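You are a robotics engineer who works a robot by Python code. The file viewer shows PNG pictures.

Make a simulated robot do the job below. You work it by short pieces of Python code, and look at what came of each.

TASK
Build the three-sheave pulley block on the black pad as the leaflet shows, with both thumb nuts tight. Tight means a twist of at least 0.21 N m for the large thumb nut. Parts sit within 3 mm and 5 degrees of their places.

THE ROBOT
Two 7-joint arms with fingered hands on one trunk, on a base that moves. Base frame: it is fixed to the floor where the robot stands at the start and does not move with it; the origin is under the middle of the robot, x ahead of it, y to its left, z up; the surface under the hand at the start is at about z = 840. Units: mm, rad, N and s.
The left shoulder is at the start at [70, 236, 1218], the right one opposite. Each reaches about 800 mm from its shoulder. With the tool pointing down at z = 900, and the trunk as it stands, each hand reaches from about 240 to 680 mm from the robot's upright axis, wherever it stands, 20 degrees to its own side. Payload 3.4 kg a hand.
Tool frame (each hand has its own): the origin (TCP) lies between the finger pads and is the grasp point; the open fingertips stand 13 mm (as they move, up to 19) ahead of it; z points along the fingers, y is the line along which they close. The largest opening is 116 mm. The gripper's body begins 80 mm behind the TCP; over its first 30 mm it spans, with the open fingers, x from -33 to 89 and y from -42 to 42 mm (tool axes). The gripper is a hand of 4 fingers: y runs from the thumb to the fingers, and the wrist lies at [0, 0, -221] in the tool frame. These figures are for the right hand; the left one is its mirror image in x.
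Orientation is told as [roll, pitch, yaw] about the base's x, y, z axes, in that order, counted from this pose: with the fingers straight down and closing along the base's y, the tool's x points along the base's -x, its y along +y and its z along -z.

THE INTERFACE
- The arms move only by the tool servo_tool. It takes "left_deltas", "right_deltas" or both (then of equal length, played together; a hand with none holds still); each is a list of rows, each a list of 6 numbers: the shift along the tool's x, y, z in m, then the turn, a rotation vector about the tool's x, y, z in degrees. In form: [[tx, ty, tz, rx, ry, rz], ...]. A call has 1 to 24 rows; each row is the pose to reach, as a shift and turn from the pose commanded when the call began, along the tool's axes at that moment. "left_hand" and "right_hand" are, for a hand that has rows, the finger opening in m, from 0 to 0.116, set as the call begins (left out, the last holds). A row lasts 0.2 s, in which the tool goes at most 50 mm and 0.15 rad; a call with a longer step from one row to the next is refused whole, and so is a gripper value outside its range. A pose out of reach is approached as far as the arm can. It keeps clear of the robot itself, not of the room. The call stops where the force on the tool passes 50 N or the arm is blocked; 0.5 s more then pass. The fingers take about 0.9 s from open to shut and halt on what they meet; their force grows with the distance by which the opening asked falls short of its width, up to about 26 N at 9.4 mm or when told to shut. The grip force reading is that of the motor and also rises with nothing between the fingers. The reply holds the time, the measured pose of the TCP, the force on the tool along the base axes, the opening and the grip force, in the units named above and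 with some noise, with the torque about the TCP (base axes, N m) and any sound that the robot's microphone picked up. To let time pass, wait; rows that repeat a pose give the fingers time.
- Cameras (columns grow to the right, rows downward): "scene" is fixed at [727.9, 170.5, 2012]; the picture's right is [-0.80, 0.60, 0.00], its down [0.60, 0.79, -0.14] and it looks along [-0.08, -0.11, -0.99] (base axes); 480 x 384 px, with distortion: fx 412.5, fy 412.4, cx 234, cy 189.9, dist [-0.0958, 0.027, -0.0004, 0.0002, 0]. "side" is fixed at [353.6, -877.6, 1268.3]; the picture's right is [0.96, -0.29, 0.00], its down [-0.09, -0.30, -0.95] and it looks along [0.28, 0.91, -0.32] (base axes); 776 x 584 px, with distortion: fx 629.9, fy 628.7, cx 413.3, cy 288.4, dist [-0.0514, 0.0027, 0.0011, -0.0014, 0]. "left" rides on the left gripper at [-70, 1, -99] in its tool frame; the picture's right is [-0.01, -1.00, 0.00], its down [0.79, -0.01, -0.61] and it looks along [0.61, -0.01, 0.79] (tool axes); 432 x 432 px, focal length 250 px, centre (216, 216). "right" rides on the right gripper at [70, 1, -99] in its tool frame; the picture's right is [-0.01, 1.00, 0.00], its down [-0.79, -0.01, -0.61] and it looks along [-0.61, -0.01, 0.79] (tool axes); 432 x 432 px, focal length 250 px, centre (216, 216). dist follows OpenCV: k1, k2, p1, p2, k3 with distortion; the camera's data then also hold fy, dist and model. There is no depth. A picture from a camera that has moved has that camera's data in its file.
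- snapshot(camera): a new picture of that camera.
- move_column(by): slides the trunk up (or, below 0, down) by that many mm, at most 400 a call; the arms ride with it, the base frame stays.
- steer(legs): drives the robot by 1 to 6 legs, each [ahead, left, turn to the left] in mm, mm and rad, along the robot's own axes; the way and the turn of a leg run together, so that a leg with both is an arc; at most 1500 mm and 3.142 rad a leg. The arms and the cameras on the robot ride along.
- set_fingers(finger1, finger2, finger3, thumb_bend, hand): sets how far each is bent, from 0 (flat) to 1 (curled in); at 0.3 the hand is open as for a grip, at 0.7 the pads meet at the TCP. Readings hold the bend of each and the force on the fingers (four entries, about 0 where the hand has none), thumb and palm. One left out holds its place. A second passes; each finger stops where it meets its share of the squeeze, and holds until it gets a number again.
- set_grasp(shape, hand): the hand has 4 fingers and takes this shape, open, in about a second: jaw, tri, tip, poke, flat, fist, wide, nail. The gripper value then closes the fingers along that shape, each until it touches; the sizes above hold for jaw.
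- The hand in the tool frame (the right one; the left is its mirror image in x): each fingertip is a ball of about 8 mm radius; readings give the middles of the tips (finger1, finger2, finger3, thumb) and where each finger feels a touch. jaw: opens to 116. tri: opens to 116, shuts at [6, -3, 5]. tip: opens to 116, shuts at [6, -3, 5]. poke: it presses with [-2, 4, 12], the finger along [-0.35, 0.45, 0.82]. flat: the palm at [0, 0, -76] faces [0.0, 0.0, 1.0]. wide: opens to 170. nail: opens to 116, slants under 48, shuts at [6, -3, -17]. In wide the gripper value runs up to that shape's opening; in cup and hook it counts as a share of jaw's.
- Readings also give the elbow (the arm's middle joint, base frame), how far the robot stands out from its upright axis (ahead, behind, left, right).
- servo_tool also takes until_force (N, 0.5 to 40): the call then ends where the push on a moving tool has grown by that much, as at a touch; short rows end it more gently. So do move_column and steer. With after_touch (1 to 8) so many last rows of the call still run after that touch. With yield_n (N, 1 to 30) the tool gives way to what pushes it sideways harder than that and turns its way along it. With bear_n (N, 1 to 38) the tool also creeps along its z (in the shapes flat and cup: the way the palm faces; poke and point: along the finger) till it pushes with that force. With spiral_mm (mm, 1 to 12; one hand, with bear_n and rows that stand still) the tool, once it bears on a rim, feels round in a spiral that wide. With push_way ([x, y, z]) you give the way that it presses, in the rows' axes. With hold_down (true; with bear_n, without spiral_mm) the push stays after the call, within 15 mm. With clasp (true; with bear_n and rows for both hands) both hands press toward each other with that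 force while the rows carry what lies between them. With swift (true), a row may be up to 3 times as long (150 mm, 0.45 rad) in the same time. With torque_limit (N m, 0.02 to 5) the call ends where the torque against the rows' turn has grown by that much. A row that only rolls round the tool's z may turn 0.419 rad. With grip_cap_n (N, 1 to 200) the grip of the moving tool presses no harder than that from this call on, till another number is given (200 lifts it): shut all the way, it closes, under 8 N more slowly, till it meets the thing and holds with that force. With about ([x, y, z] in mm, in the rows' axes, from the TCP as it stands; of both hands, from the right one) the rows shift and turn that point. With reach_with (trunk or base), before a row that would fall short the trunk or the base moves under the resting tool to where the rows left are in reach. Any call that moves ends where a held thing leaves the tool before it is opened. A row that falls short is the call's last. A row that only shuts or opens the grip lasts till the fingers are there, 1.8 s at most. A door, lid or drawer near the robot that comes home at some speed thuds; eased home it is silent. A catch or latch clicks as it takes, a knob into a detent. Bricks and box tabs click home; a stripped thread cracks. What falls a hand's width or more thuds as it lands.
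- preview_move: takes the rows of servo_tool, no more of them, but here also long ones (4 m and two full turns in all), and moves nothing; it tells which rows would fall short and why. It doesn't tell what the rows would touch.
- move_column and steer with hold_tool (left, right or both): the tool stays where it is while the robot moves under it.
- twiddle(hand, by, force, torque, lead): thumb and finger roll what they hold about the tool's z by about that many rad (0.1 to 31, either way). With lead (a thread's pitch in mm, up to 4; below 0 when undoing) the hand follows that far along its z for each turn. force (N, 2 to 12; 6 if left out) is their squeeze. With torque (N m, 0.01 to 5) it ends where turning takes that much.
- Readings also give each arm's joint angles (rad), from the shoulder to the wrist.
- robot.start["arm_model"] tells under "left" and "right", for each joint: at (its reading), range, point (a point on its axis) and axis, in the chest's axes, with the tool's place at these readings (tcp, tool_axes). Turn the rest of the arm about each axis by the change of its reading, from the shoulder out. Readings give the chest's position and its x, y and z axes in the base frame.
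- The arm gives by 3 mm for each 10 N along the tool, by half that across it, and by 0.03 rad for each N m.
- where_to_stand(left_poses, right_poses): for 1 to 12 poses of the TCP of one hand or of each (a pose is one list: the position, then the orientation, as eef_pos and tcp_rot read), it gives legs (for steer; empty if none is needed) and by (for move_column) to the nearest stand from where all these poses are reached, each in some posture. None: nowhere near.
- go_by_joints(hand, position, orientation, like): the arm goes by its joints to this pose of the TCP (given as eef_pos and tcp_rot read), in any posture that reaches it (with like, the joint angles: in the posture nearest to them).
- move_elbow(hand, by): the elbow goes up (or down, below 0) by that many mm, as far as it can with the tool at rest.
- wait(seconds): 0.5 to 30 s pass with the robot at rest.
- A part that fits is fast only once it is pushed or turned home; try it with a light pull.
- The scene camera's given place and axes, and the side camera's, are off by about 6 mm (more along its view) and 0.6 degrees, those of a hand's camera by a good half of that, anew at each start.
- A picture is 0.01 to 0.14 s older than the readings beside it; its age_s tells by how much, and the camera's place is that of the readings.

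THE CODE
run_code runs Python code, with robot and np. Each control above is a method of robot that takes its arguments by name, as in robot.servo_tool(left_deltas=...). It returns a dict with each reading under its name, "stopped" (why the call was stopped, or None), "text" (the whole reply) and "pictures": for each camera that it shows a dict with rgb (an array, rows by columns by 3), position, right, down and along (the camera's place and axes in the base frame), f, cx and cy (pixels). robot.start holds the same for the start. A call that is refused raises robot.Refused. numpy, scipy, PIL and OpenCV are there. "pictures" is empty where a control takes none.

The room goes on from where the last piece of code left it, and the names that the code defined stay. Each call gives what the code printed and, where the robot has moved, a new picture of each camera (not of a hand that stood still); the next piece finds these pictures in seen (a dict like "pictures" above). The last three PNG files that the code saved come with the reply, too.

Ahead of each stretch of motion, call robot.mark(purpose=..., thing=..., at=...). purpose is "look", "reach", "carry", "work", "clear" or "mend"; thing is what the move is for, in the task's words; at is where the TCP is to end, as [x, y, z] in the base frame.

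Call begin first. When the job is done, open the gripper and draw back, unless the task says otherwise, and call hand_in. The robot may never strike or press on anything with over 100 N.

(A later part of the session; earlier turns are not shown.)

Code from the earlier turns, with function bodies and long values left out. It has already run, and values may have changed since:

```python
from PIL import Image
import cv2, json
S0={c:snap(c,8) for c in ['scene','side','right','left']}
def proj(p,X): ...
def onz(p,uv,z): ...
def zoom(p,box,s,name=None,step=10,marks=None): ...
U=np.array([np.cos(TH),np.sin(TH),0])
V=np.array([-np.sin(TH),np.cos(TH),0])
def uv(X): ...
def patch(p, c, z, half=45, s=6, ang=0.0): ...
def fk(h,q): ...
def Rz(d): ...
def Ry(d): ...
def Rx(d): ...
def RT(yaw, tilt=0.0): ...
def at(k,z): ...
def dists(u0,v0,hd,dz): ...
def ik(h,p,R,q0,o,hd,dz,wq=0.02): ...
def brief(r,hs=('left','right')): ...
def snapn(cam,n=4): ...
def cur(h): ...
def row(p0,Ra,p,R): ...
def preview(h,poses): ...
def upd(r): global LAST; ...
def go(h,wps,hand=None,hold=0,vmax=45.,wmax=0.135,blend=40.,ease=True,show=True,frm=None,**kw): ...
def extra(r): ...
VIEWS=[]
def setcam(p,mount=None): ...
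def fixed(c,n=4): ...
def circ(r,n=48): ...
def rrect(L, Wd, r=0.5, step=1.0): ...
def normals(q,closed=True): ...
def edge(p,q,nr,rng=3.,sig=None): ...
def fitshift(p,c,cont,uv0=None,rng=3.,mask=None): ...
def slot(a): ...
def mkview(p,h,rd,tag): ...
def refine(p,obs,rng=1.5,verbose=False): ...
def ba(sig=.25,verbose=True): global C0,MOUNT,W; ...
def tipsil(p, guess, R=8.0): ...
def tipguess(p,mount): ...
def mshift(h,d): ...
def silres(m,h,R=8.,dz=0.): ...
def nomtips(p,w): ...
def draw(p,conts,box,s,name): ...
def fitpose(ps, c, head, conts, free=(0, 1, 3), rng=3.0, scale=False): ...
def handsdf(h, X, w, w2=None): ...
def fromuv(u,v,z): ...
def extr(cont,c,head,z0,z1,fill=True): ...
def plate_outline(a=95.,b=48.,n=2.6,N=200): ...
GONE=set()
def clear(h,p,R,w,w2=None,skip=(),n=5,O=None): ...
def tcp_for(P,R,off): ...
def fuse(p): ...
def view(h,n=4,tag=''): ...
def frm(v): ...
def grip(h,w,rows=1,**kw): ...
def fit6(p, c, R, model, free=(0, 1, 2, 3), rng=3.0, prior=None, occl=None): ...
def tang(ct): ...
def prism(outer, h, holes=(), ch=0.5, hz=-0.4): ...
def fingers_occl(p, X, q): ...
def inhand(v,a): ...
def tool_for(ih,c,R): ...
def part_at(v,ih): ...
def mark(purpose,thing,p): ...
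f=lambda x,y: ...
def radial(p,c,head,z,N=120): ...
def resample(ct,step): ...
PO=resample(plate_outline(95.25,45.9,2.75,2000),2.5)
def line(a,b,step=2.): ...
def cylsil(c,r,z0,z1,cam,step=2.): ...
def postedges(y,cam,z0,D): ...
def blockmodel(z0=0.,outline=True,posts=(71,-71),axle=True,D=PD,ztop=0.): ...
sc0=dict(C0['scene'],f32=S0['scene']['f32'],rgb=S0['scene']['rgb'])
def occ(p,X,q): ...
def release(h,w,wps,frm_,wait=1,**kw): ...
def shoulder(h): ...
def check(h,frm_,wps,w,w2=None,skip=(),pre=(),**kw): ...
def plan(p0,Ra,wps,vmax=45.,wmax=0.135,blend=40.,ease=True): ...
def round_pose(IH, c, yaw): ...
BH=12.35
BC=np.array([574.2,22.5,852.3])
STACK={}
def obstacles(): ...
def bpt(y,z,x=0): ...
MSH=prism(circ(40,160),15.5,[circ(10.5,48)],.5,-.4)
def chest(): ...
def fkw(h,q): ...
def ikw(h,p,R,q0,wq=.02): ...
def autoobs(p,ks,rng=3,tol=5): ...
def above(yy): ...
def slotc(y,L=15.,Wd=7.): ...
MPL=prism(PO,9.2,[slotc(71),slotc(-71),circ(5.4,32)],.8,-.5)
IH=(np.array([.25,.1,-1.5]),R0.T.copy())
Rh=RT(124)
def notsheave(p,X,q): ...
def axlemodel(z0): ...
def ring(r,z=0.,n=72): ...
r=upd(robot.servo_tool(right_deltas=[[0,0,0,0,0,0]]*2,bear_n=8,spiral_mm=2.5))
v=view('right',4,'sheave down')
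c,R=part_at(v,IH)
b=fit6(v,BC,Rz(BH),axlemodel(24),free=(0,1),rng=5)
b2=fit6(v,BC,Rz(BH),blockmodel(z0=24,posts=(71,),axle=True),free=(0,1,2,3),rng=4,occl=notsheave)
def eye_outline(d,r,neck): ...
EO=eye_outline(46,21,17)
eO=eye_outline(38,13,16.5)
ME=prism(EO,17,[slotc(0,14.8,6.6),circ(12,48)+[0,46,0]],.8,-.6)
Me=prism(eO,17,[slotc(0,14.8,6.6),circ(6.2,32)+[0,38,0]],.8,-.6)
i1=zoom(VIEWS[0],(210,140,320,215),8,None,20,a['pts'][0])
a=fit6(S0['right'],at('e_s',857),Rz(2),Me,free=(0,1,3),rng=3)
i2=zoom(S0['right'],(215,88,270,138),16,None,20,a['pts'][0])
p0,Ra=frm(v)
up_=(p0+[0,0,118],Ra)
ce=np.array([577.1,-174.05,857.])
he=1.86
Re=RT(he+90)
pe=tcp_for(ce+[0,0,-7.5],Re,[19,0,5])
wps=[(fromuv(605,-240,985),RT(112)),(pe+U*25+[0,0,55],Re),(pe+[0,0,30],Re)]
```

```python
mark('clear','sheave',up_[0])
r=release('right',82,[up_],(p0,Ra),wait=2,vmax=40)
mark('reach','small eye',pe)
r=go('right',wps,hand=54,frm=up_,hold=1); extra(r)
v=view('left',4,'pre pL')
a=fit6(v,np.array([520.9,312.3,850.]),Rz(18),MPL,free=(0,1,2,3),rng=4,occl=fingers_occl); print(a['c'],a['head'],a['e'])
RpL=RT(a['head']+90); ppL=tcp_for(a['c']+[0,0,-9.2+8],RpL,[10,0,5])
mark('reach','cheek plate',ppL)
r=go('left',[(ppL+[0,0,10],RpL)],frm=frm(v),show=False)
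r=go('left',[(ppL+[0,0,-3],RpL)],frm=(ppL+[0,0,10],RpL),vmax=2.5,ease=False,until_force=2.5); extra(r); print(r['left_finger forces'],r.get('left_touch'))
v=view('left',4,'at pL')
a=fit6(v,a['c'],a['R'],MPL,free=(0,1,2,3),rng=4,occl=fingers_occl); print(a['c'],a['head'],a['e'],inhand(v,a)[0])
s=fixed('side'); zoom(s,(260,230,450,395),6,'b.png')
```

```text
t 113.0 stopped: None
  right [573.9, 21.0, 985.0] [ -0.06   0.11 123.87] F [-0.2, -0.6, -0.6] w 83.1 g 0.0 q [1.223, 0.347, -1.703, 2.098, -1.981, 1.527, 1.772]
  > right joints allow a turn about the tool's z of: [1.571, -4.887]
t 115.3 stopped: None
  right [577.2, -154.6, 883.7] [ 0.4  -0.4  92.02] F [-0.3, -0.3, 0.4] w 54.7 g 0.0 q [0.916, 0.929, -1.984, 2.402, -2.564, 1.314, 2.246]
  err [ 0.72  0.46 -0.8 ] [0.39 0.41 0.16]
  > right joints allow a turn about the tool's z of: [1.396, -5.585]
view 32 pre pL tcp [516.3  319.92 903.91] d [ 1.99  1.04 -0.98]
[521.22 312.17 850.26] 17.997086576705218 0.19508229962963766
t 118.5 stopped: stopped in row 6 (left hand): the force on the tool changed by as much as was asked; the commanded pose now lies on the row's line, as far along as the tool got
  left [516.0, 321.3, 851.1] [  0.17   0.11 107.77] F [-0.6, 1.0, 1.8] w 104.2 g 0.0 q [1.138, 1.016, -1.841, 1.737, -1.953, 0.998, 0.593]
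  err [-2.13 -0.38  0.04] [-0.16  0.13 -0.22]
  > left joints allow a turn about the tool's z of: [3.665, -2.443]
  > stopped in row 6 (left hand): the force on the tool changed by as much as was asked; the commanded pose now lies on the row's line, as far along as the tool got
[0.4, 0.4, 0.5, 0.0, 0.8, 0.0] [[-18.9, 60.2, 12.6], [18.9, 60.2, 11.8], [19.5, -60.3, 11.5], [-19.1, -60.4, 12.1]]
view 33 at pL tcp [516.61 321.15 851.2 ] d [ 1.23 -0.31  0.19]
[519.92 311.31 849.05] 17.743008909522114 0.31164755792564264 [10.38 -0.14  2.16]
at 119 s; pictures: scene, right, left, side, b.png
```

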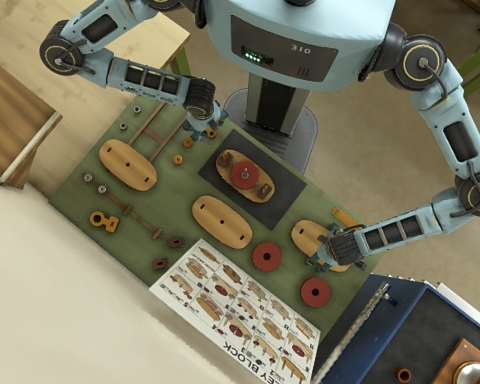

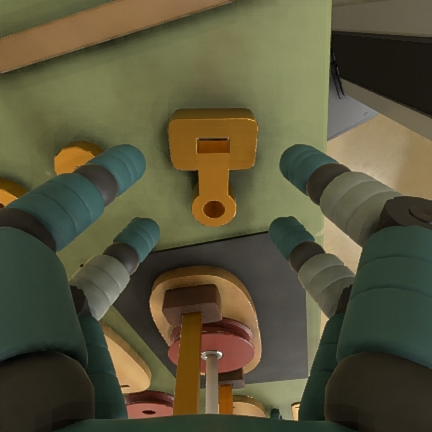

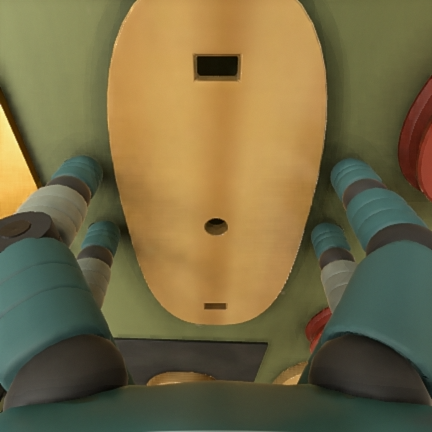

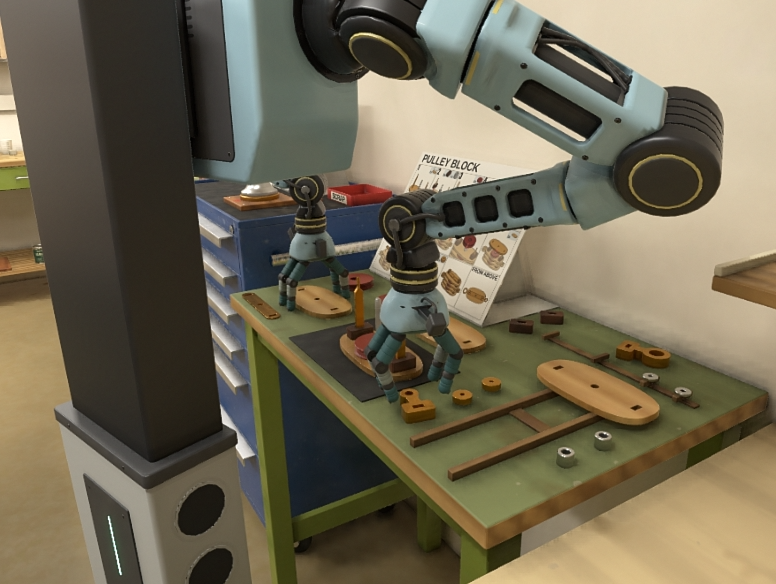

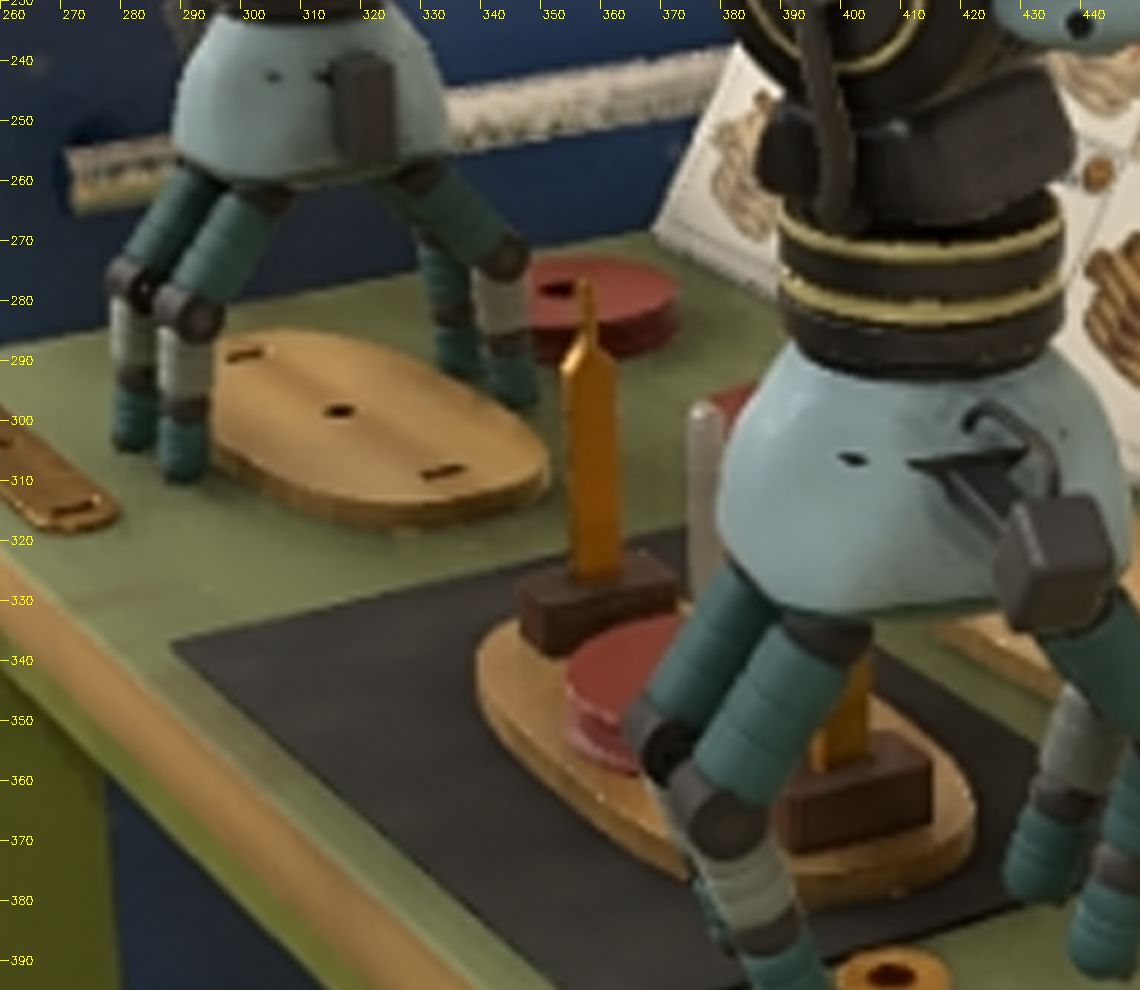

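```python
r=grip('left',76,grip_cap_n=18); print(r.get('left_touch'))
v=view('left',4,'grip pL')
a=fit6(v,a['c'],a['R'],MPL,free=range(6),rng=4,occl=fingers_occl); print(a['c'],a['head'],a['x'],a['e'],inhand(v,a)[0])
IH=inhand(v,a)
zoom(v,(80,0,350,340),3.8,'a.png',20,a['pts'][0])
vr=view('right',6,'pre e')
def stackmodel(layers,posts=(71,-71),axle=True,z0=17):
    return blockmodel(z0=z0,posts=posts,axle=axle)
b=fit6(vr,BC,Rz(BH),blockmodel(z0=20),free=(0,1,3),rng=4,occl=fingers_occl); print(b['c'],b['head'],b['e'])
sc=fixed('scene',6); b=fit6(sc,BC,Rz(BH),blockmodel(outline=True,posts=(),axle=False),free=(0,1,3),rng=2); b0=fit6(sc0,BC,Rz(BH),blockmodel(outline=True,posts=(),axle=False),free=(0,1,3),rng=2); print('scene shift',b['c']-b0['c'],b['head']-b0['head'])
```

```text
t 119.4 stopped: None
  left [516.0, 321.0, 851.6] [  0.11   0.11 107.77] F [1.5, -1.3, 3.1] w 84.6 g 18.1 q [1.14, 1.018, -1.841, 1.738, -1.955, 0.998, 0.595]
  tips [[-18.8, 51.0, 4.9], [18.8, 50.9, 4.8], [18.6, -49.7, 4.8], [-18.0, -50.3, 4.7]] ff [15.4, 14.8, 14.3, 0.0, 16.6, 0.1]
  > left joints allow a turn about the tool's z of: [3.665, -2.443]
[[-18.4, 46.6, 3.9], [19.3, 45.5, 3.8], [19.2, -46.4, 4.5], [-18.1, -44.6, 4.4]]
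view 34 grip pL tcp [516.75 321.44 852.11] d [1.5  0.89 1.01]
[519.7  311.57 850.04] 17.943217375288476 [-0.22  0.27  0.98  0.2   0.41 -0.18] 0.2144460357733487 [10.3   0.2   2.09]
view 35 pre e tcp [ 576.73 -155.5   883.  ] d [-0.34 -0.8  -1.  ]
[573.71  21.9  852.3 ] 12.911371965876643 0.30555962891494715
scene shift [-0.26  0.03  0.  ] 0.7761099355081242
at 119 s; pictures: scene, left, side, a.png
```

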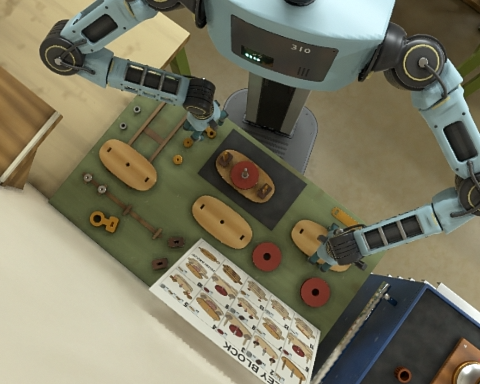

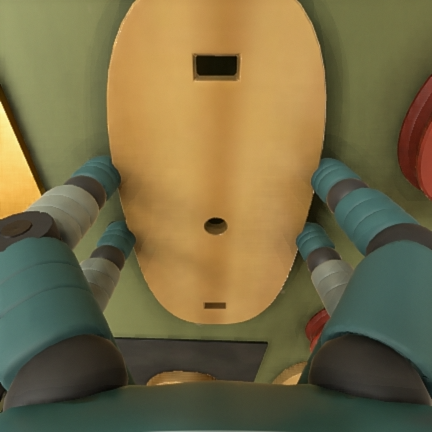

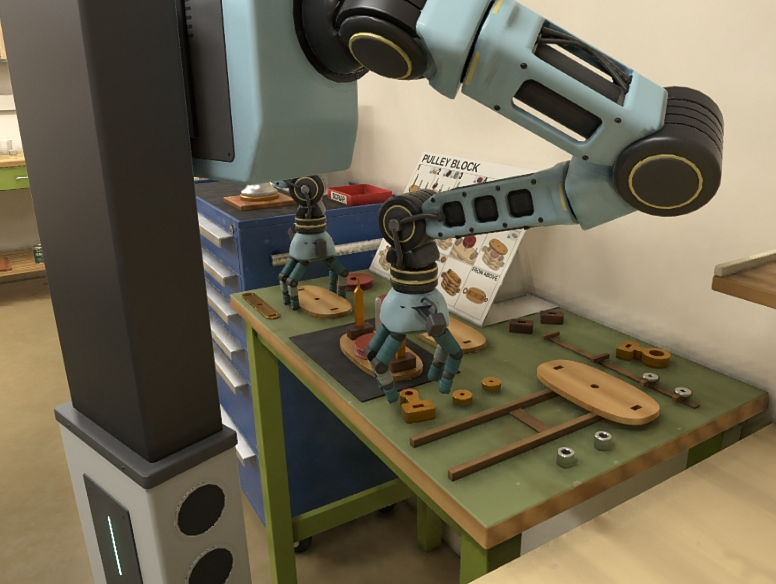

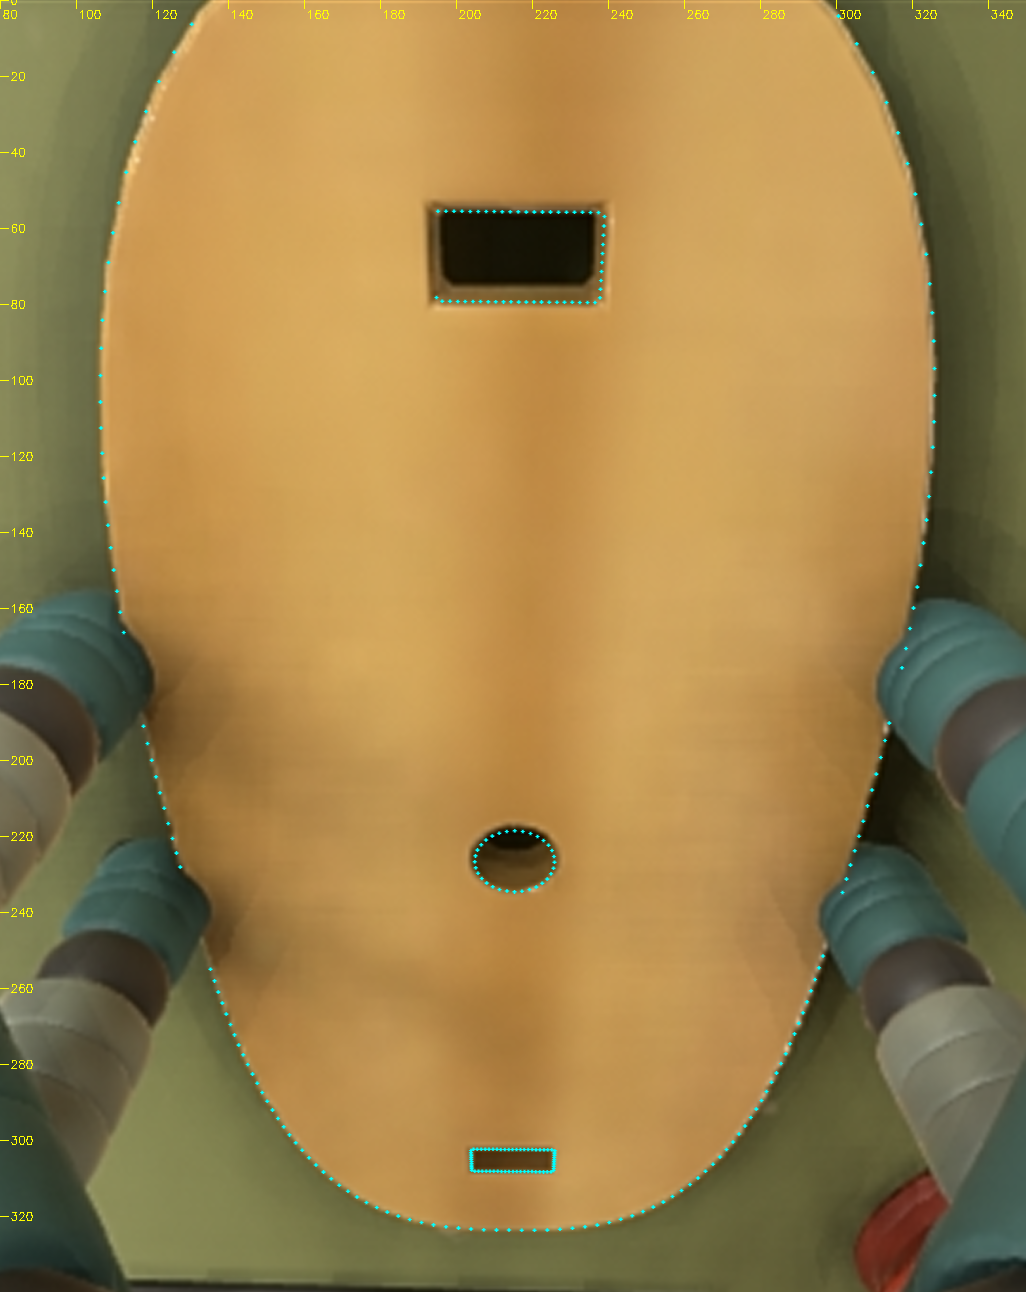

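```python
BH=13.05; BC=np.array([573.9,22.2,852.3]); GONE.add('pL')
IH=(IH[0],Rz(0)@IH[1])
ph,Rh=tool_for(IH,bpt(0,105+6+9.2),Rz(BH)); p0,Ra=frm(v)
wps=[(p0+[0,0,95]-V*10,Ra),(np.r_[(ph+V*170)[:2],ph[2]+16],Rh),(ph+V*25+[0,0,14],Rh),(ph,Rh)]
check('left',frm(v),wps,85)
for p,R in plan(p0,Ra,wps): c=p+R@IH[0]; print(uv(c).round(),end=' ')
mark('carry','cheek plate',tool_for(IH,bpt(0,26.2),Rz(BH))[0])
r=go('left',wps,frm=frm(v),hold=4); extra(r)
v=view('left',8,'hover plate')
c,R=part_at(v,IH); a=fit6(v,c,R,MPL,free=range(6),rng=3,occl=fingers_occl); print(a['c'],a['head'],a['x'],a['e'])
tipL=bpt(71,105)
zoom(v,(80,0,350,340),3.8,'a.png',20,a['pts'][0]); zoom(v,(180,35,255,105),14,'b.png',10,proj(v,tipL+circ(2,24)))
```

```text
12 rows; reach 305 408 clear [((26.8, 'shL', 'dist+1-1'), 0), ((45.2, 'tipL', 'dist+1-1'), 8), ((45.3, 'tipL', 'dist-1-1'), 7)]
every row is in reach
[582. 166. 870.] [582. 163. 905.] [580. 148. 941.] [574. 115. 962.] [566.  74. 977.] [561.  32. 987.] [560. -11. 988.] [560. -55. 987.] [560. -88. 987.] [ 560. -109.  981.] [ 560. -121.  975.] [ 560. -125.  972.] t 123.7 stopped: None
  left [572.2, 33.0, 974.3] [  0.23   0.4  103.3 ] F [0.2, -0.2, -1.2] w 84.7 g 18.2 q [1.25, 0.384, -1.742, 2.1, -1.974, 1.473, 1.408]
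  err [ 0.4  0.7 -0.2] [ 0.12 -0.07  0.4 ]
  > left joints allow a turn about the tool's z of: [4.538, -1.92]
view 36 hover plate tcp [572.57  33.91 973.93] d [ 0.74  1.81 -0.74]
[574.74  23.81 971.81] 13.447987350901597 [ 0.02 -0.01 -0.08  0.07  0.25  0.3 ] 0.3001897500423244
at 124 s; pictures: scene, left, side, a.png, b.png
```

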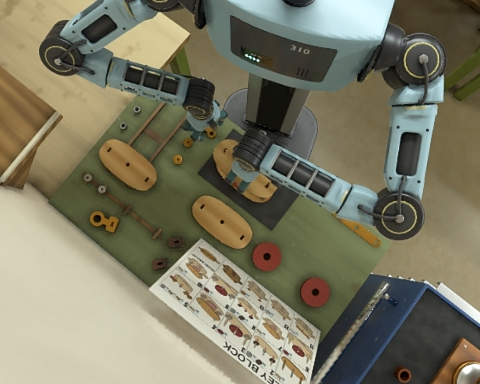

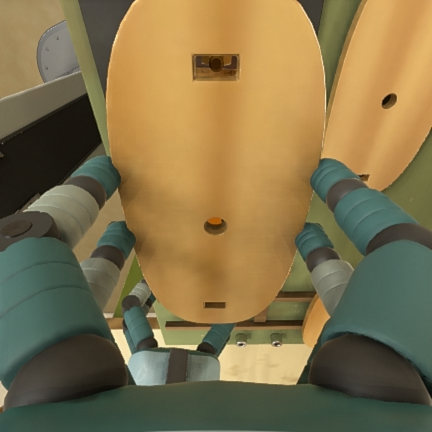

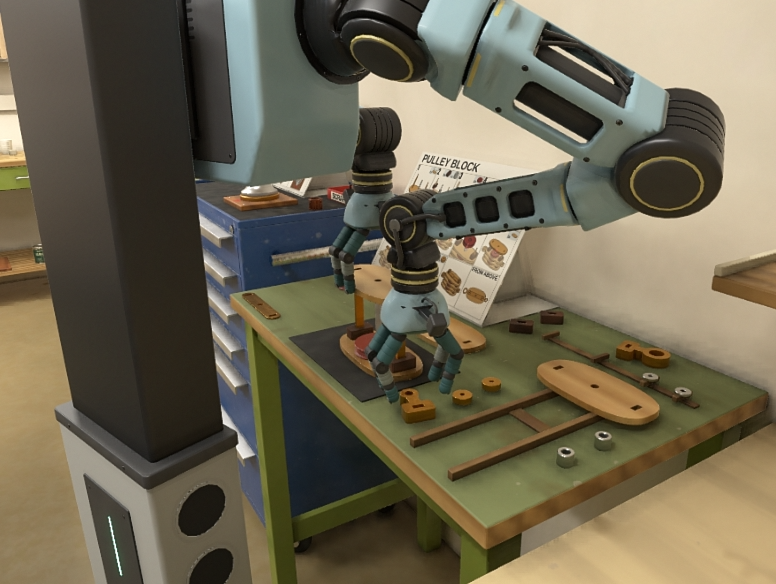

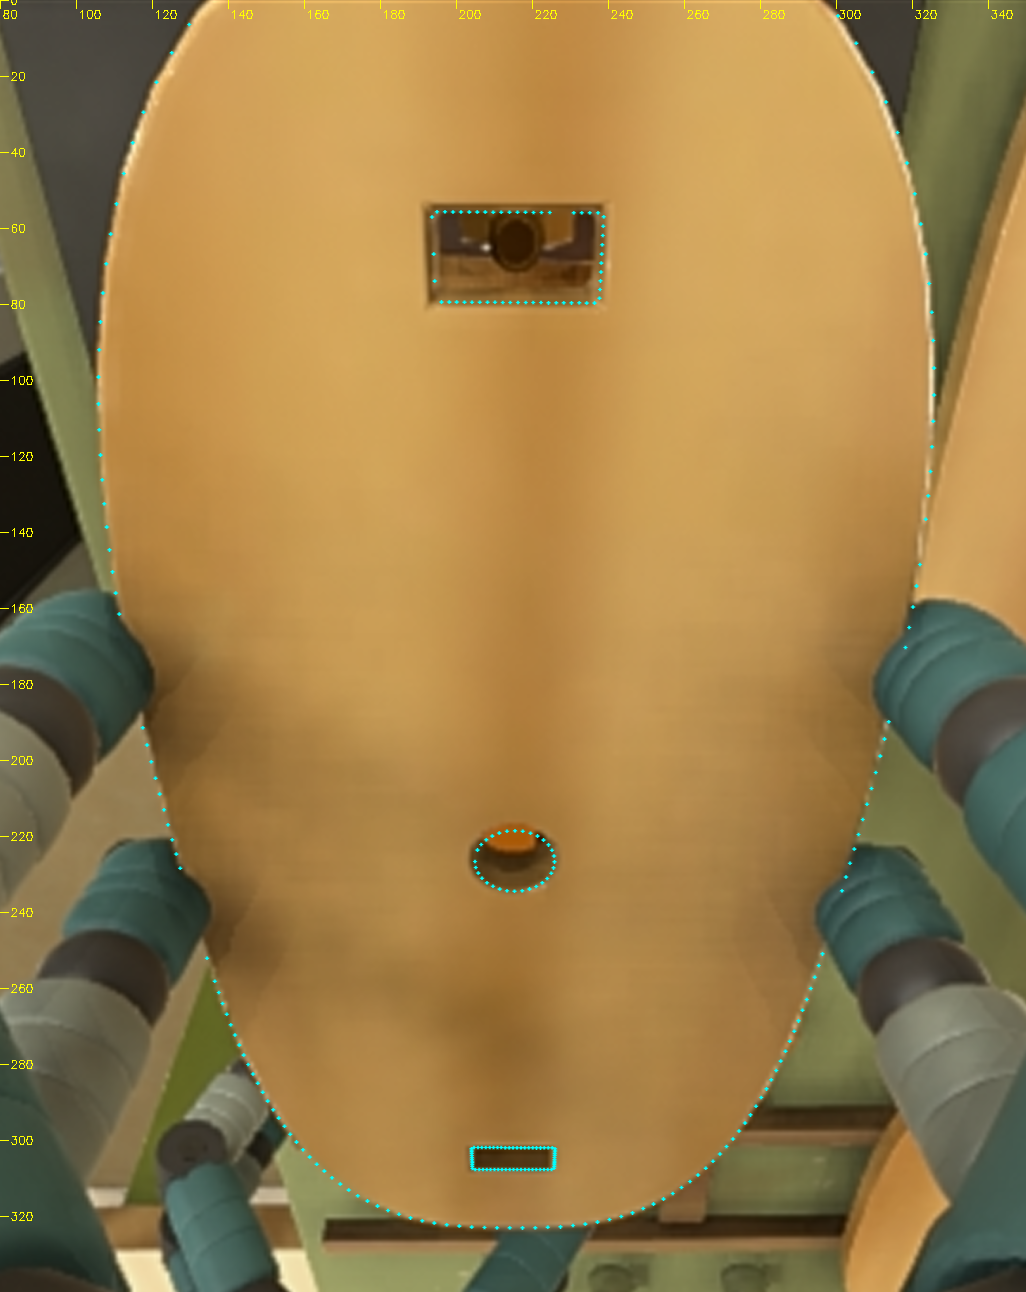

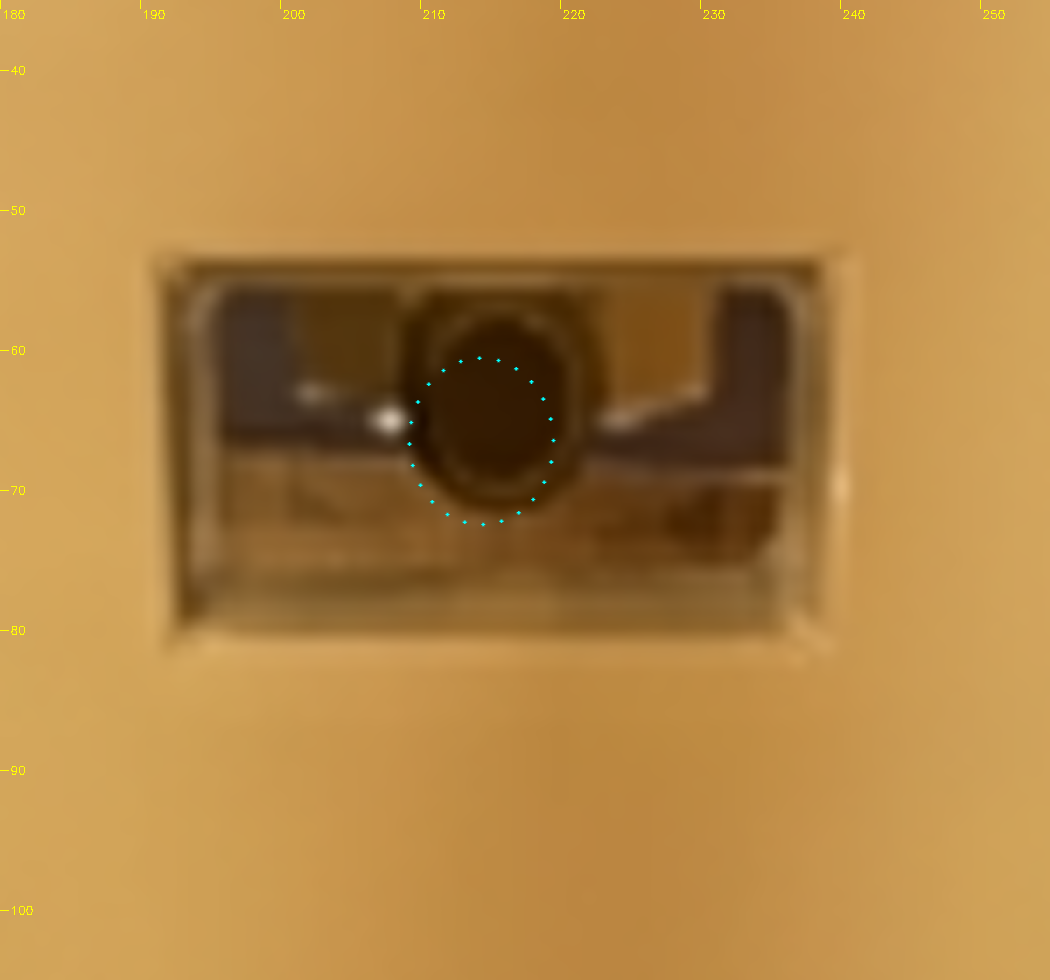

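```python
stud=onz(v,(215.6,63.6),957.3); sl=onz(v,(215.9,66.9),a['c'][2]); sl2=a['c']+a['R']@[0,71,0]; print(stud,sl,sl2,(stud-sl)@U,(stud-sl)@V)
# edge of the right post seen through the middle hole
Rb_=Rz(BH); cb_=stud-Rb_@[0,71,0]; cb_[2]=852.3
print([proj(v,cb_+Rb_@[x,-68,z])[0] for x in (-7,7) for z in (20,40,60)])
IH=(v['tR'].T@(a['c']+np.r_[(sl-sl2)[:2]*.5,0]-v['tp']),v['tR'].T@Rz(a['head']))
def target(z): return tool_for(IH,[cb_[0],cb_[1],z],Rz(BH))
p1,R1=target(969); p2,_=target(852.3+26.2+40)
p0,Ra=frm(v)
rows=[row(p0,Ra,*target(z)) for z in [971,969.5,968,966,963,959,955,951,947,943,939,935]]
r=upd(robot.servo_tool(left_deltas=rows,until_force=7)); brief(r,['left']); extra(r)
v=view('left',4,'plate on'); c,R=part_at(v,IH); a=fit6(v,c,R,MPL,free=range(6),rng=3,occl=fingers_occl); print(a['c'],a['head'],a['x'],a['e'])
zoom(v,(80,0,350,340),3.8,'a.png',20)
```

```text
[558.1   92.44 957.3 ] [558.09  93.13 971.81] [558.24  92.87 972.38] -0.16519437951365878 -0.6657208803201654
[array([207.27, 214.89]), array([206.63, 227.95]), array([205.9 , 242.91]), array([221.34, 215.04]), array([221.66, 228.11]), array([222.02, 243.08])]
t 126.5 stopped: None
  left [571.8, 31.5, 936.8] [  0.34   0.34 102.67] F [-0.4, 1.9, -1.4] w 84.7 g 17.6 q [1.192, 0.368, -1.803, 2.035, -2.053, 1.412, 1.382]
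  > left joints allow a turn about the tool's z of: [4.538, -2.269]
view 37 plate on tcp [572.47  32.36 936.88] d [1.33 1.72 0.15]
[574.51  22.86 934.55] 13.01927730880906 [ 0.04  0.48 -0.21  0.13  0.09  0.39] 0.23025334130135056
at 127 s; pictures: scene, left, side, a.png
```

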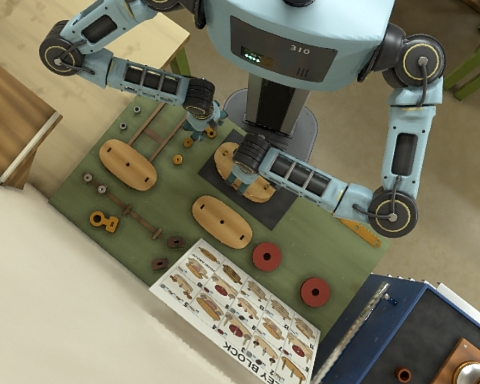

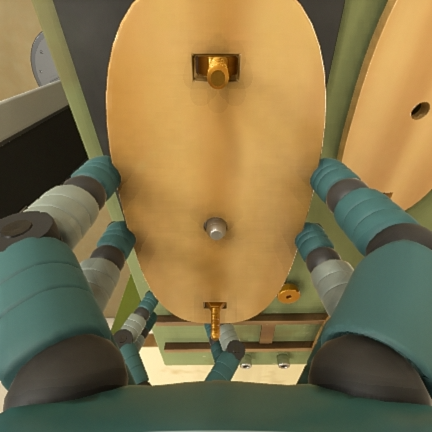

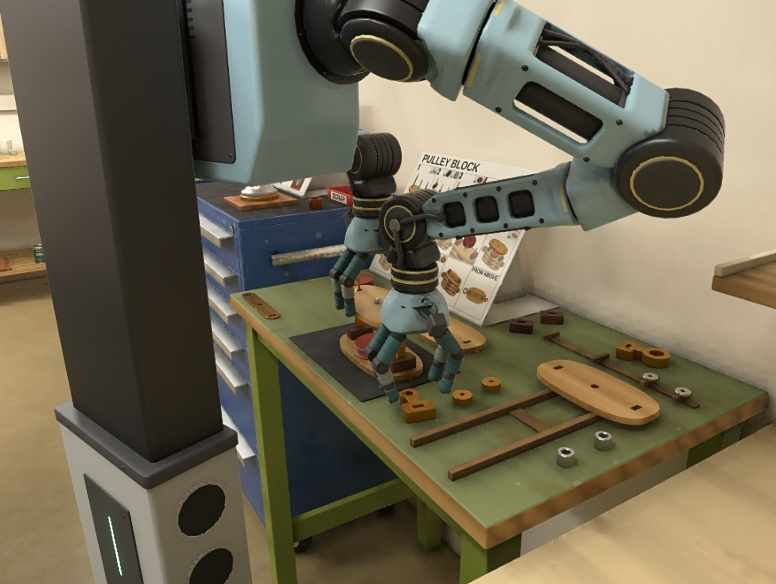

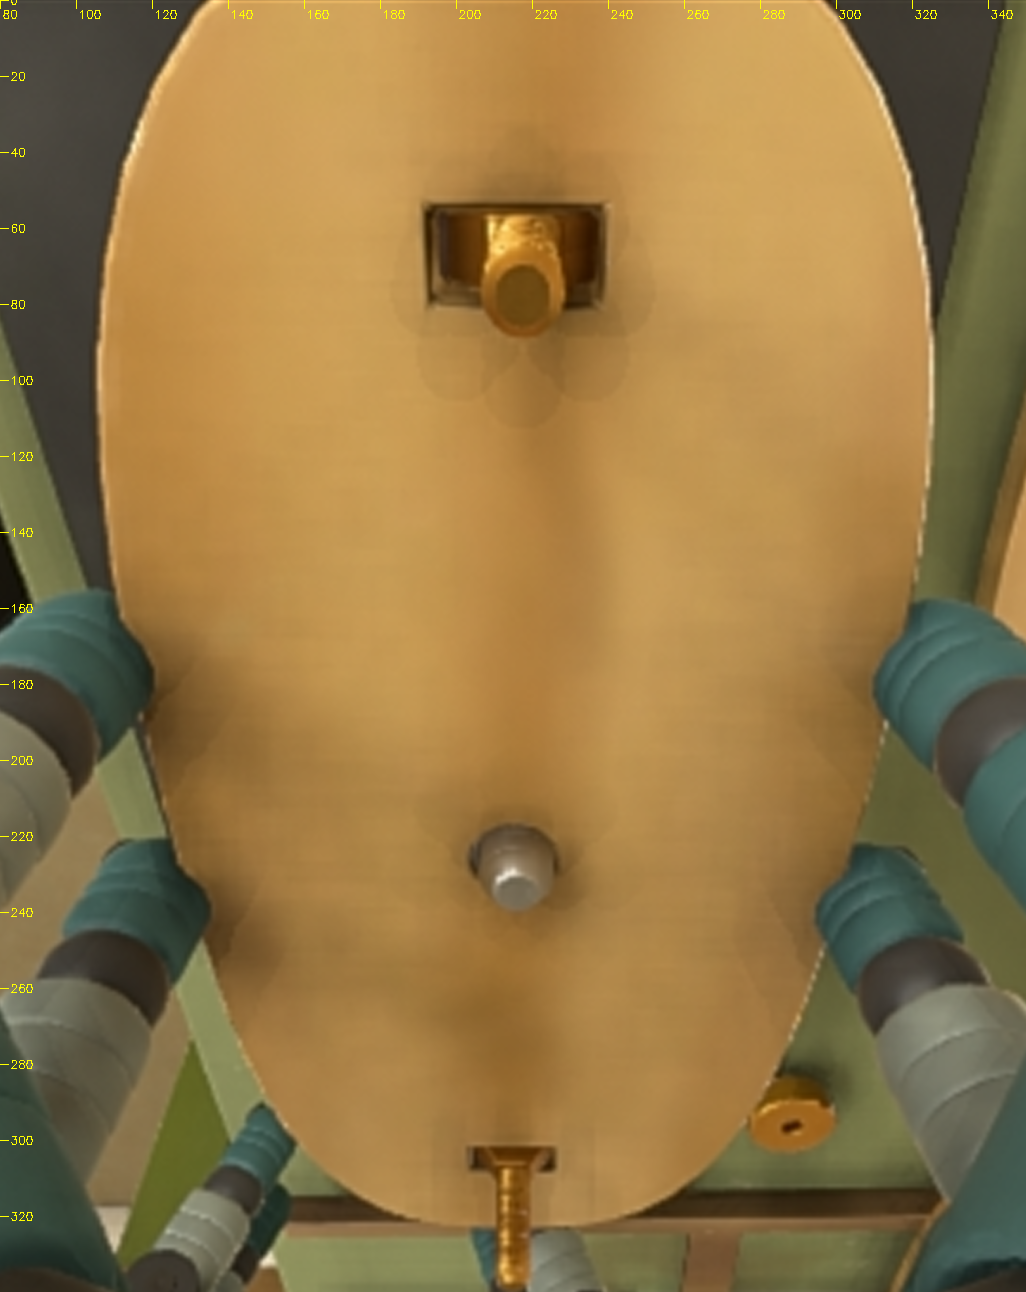

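```python
p0,Ra=frm(v); d=V*.35+U*.3
r=go('left',[(p0+d+[0,0,-5],Ra),(p0+d+[0,0,-59],Ra)],frm=frm(v),vmax=5,blend=1,ease=False,until_force=6); extra(r)
v=view('left',4,'plate down'); c,R=part_at(v,IH); a=fit6(v,c,R,MPL,free=range(6),rng=3,occl=fingers_occl); print(a['c'],a['head'],a['x'],a['e'])
s=fixed('side'); zoom(s,(320,260,450,395),7,'a.png')
```

```text
t 129.7 stopped: stopped in row 12 (left hand): the force on the tool changed by as much as was asked; the commanded pose now lies on the row's line, as far along as the tool got
  left [572.0, 30.6, 882.4] [  0.23   0.34 102.67] F [0.5, -0.2, -0.8] w 84.7 g 18.0 q [1.103, 0.339, -1.874, 1.904, -2.154, 1.316, 1.349]
  err [-0.67 -2.18  4.52] [-0.03 -0.11 -0.01]
  > left joints allow a turn about the tool's z of: [4.538, -2.269]
  > stopped in row 12 (left hand): the force on the tool changed by as much as was asked; the commanded pose now lies on the row's line, as far along as the tool got
view 38 plate down tcp [573.1   31.42 881.84] d [ 2.2   1.64 -1.11]
[575.47  21.97 879.74] 13.229996746043108 [0.35 0.53 0.   0.32 0.06 1.37] 0.19905984457471088
at 130 s; pictures: scene, left, side, a.png
```

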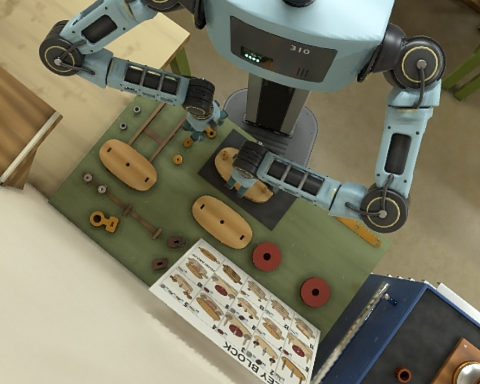

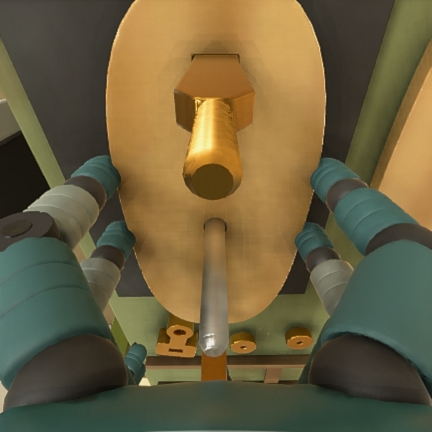

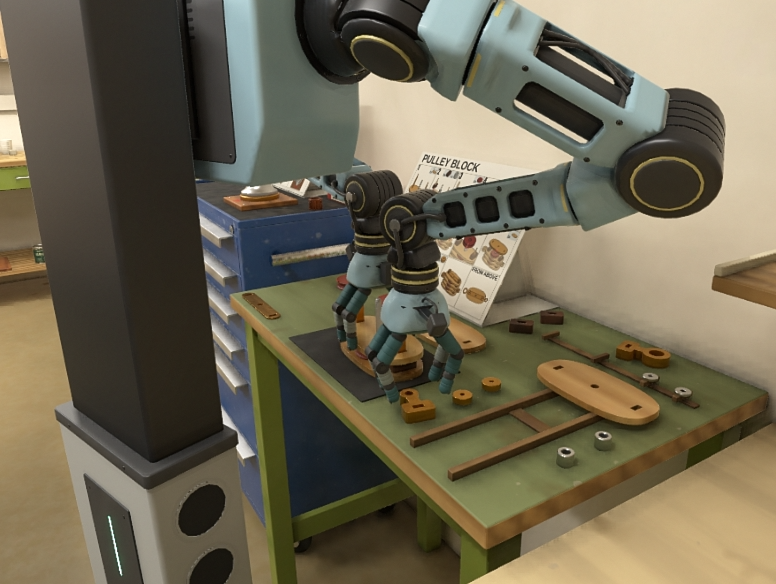

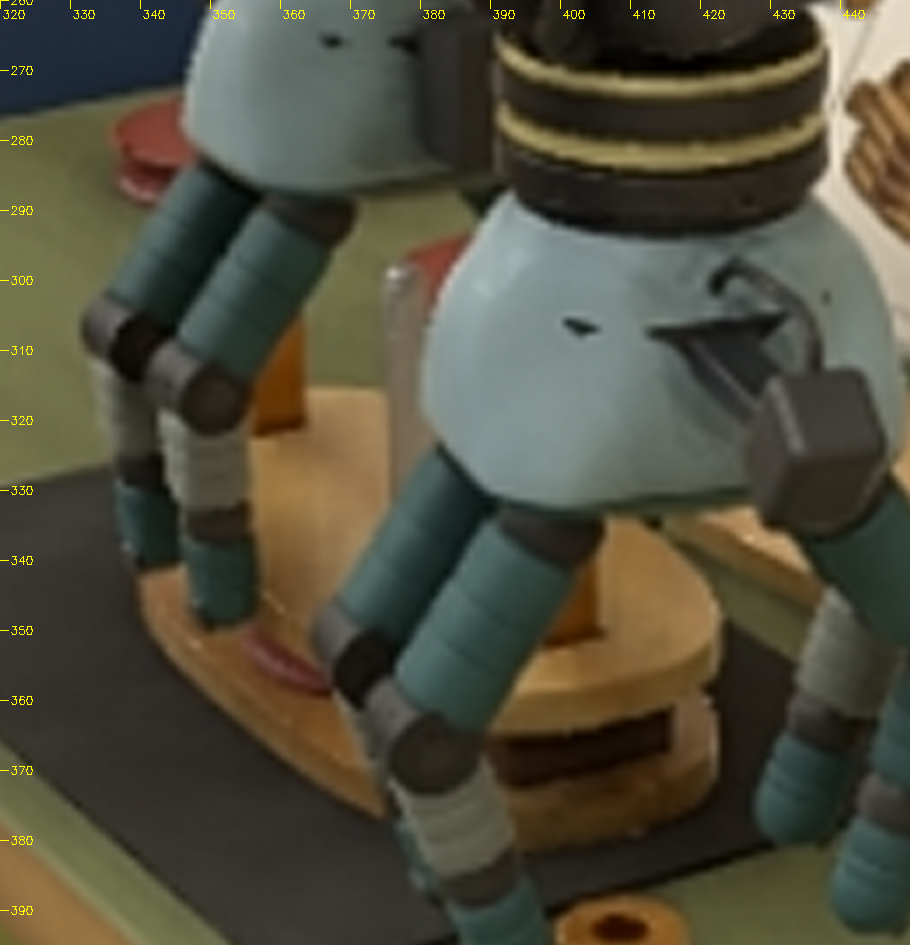

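```python
p0,Ra=frm(v); up_=(p0+[0,0,104],Ra)
RsL=RT(103); psL=tcp_for(at('shL',849),RsL,[0,0,5]); print(clear('left',psL,RsL,88,skip=['shL']))
wps=[(fromuv(620,60,990),RsL),(psL+[0,0,45],RsL)]
check('left',up_,wps,100,pre=[up_])
mark('clear','cheek plate',up_[0])
r=release('left',101,[up_],(p0,Ra),wait=2,vmax=40)
mark('reach','sheave',psL)
r=go('left',wps,hand=88,frm=up_,hold=1); extra(r)
v=view('right',6,'pre e')
a=fit6(v,ce,Rz(he),Me,free=(0,1,2,3),rng=4,occl=fingers_occl); print(a['c'],a['head'],a['e'])
zoom(v,(110,90,320,432),3.8,'a.png',20,a['pts'][0])
```

```text
[(16.7, 'leaflet', 'dist+1-1'), (19.2, 'cabinet', 'cam'), (104.2, 'shM', 'dist-1-1')]
13 rows; reach 332 504 clear [((23.7, 'cabinet', 'cam'), 12), ((28.5, 'cabinet', 'cam'), 11), ((30.6, 'tipL', 'dist-1+1'), 3)]
every row is in reach
t 132.4 stopped: None
  left [572.0, 32.3, 984.7] [  0.23   0.34 102.67] F [-0.4, 0.1, 0.5] w 102.9 g 0.1 q [1.248, 0.386, -1.707, 2.117, -1.958, 1.508, 1.403]
  > left joints allow a turn about the tool's z of: [4.538, -1.92]
t 135.9 stopped: None
  left [616.7, 399.2, 896.5] [  0.11   0.06 103.02] F [0.0, -0.2, -0.3] w 88.2 g 0.0 q [1.21, 0.771, -1.662, 1.255, -1.723, 1.166, 0.173]
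  err [ 0.54  0.32 -2.5 ] [-0.08  0.1   0.02]
  > left joints allow a turn about the tool's z of: [3.142, -2.793]
view 39 pre e tcp [ 576.99 -155.51  882.47] d [ 1.38  1.18 -0.26]
[ 577.47 -174.08  857.27] 2.392134817900183 0.22202919259939025
at 136 s; pictures: scene, left, side, a.png
```

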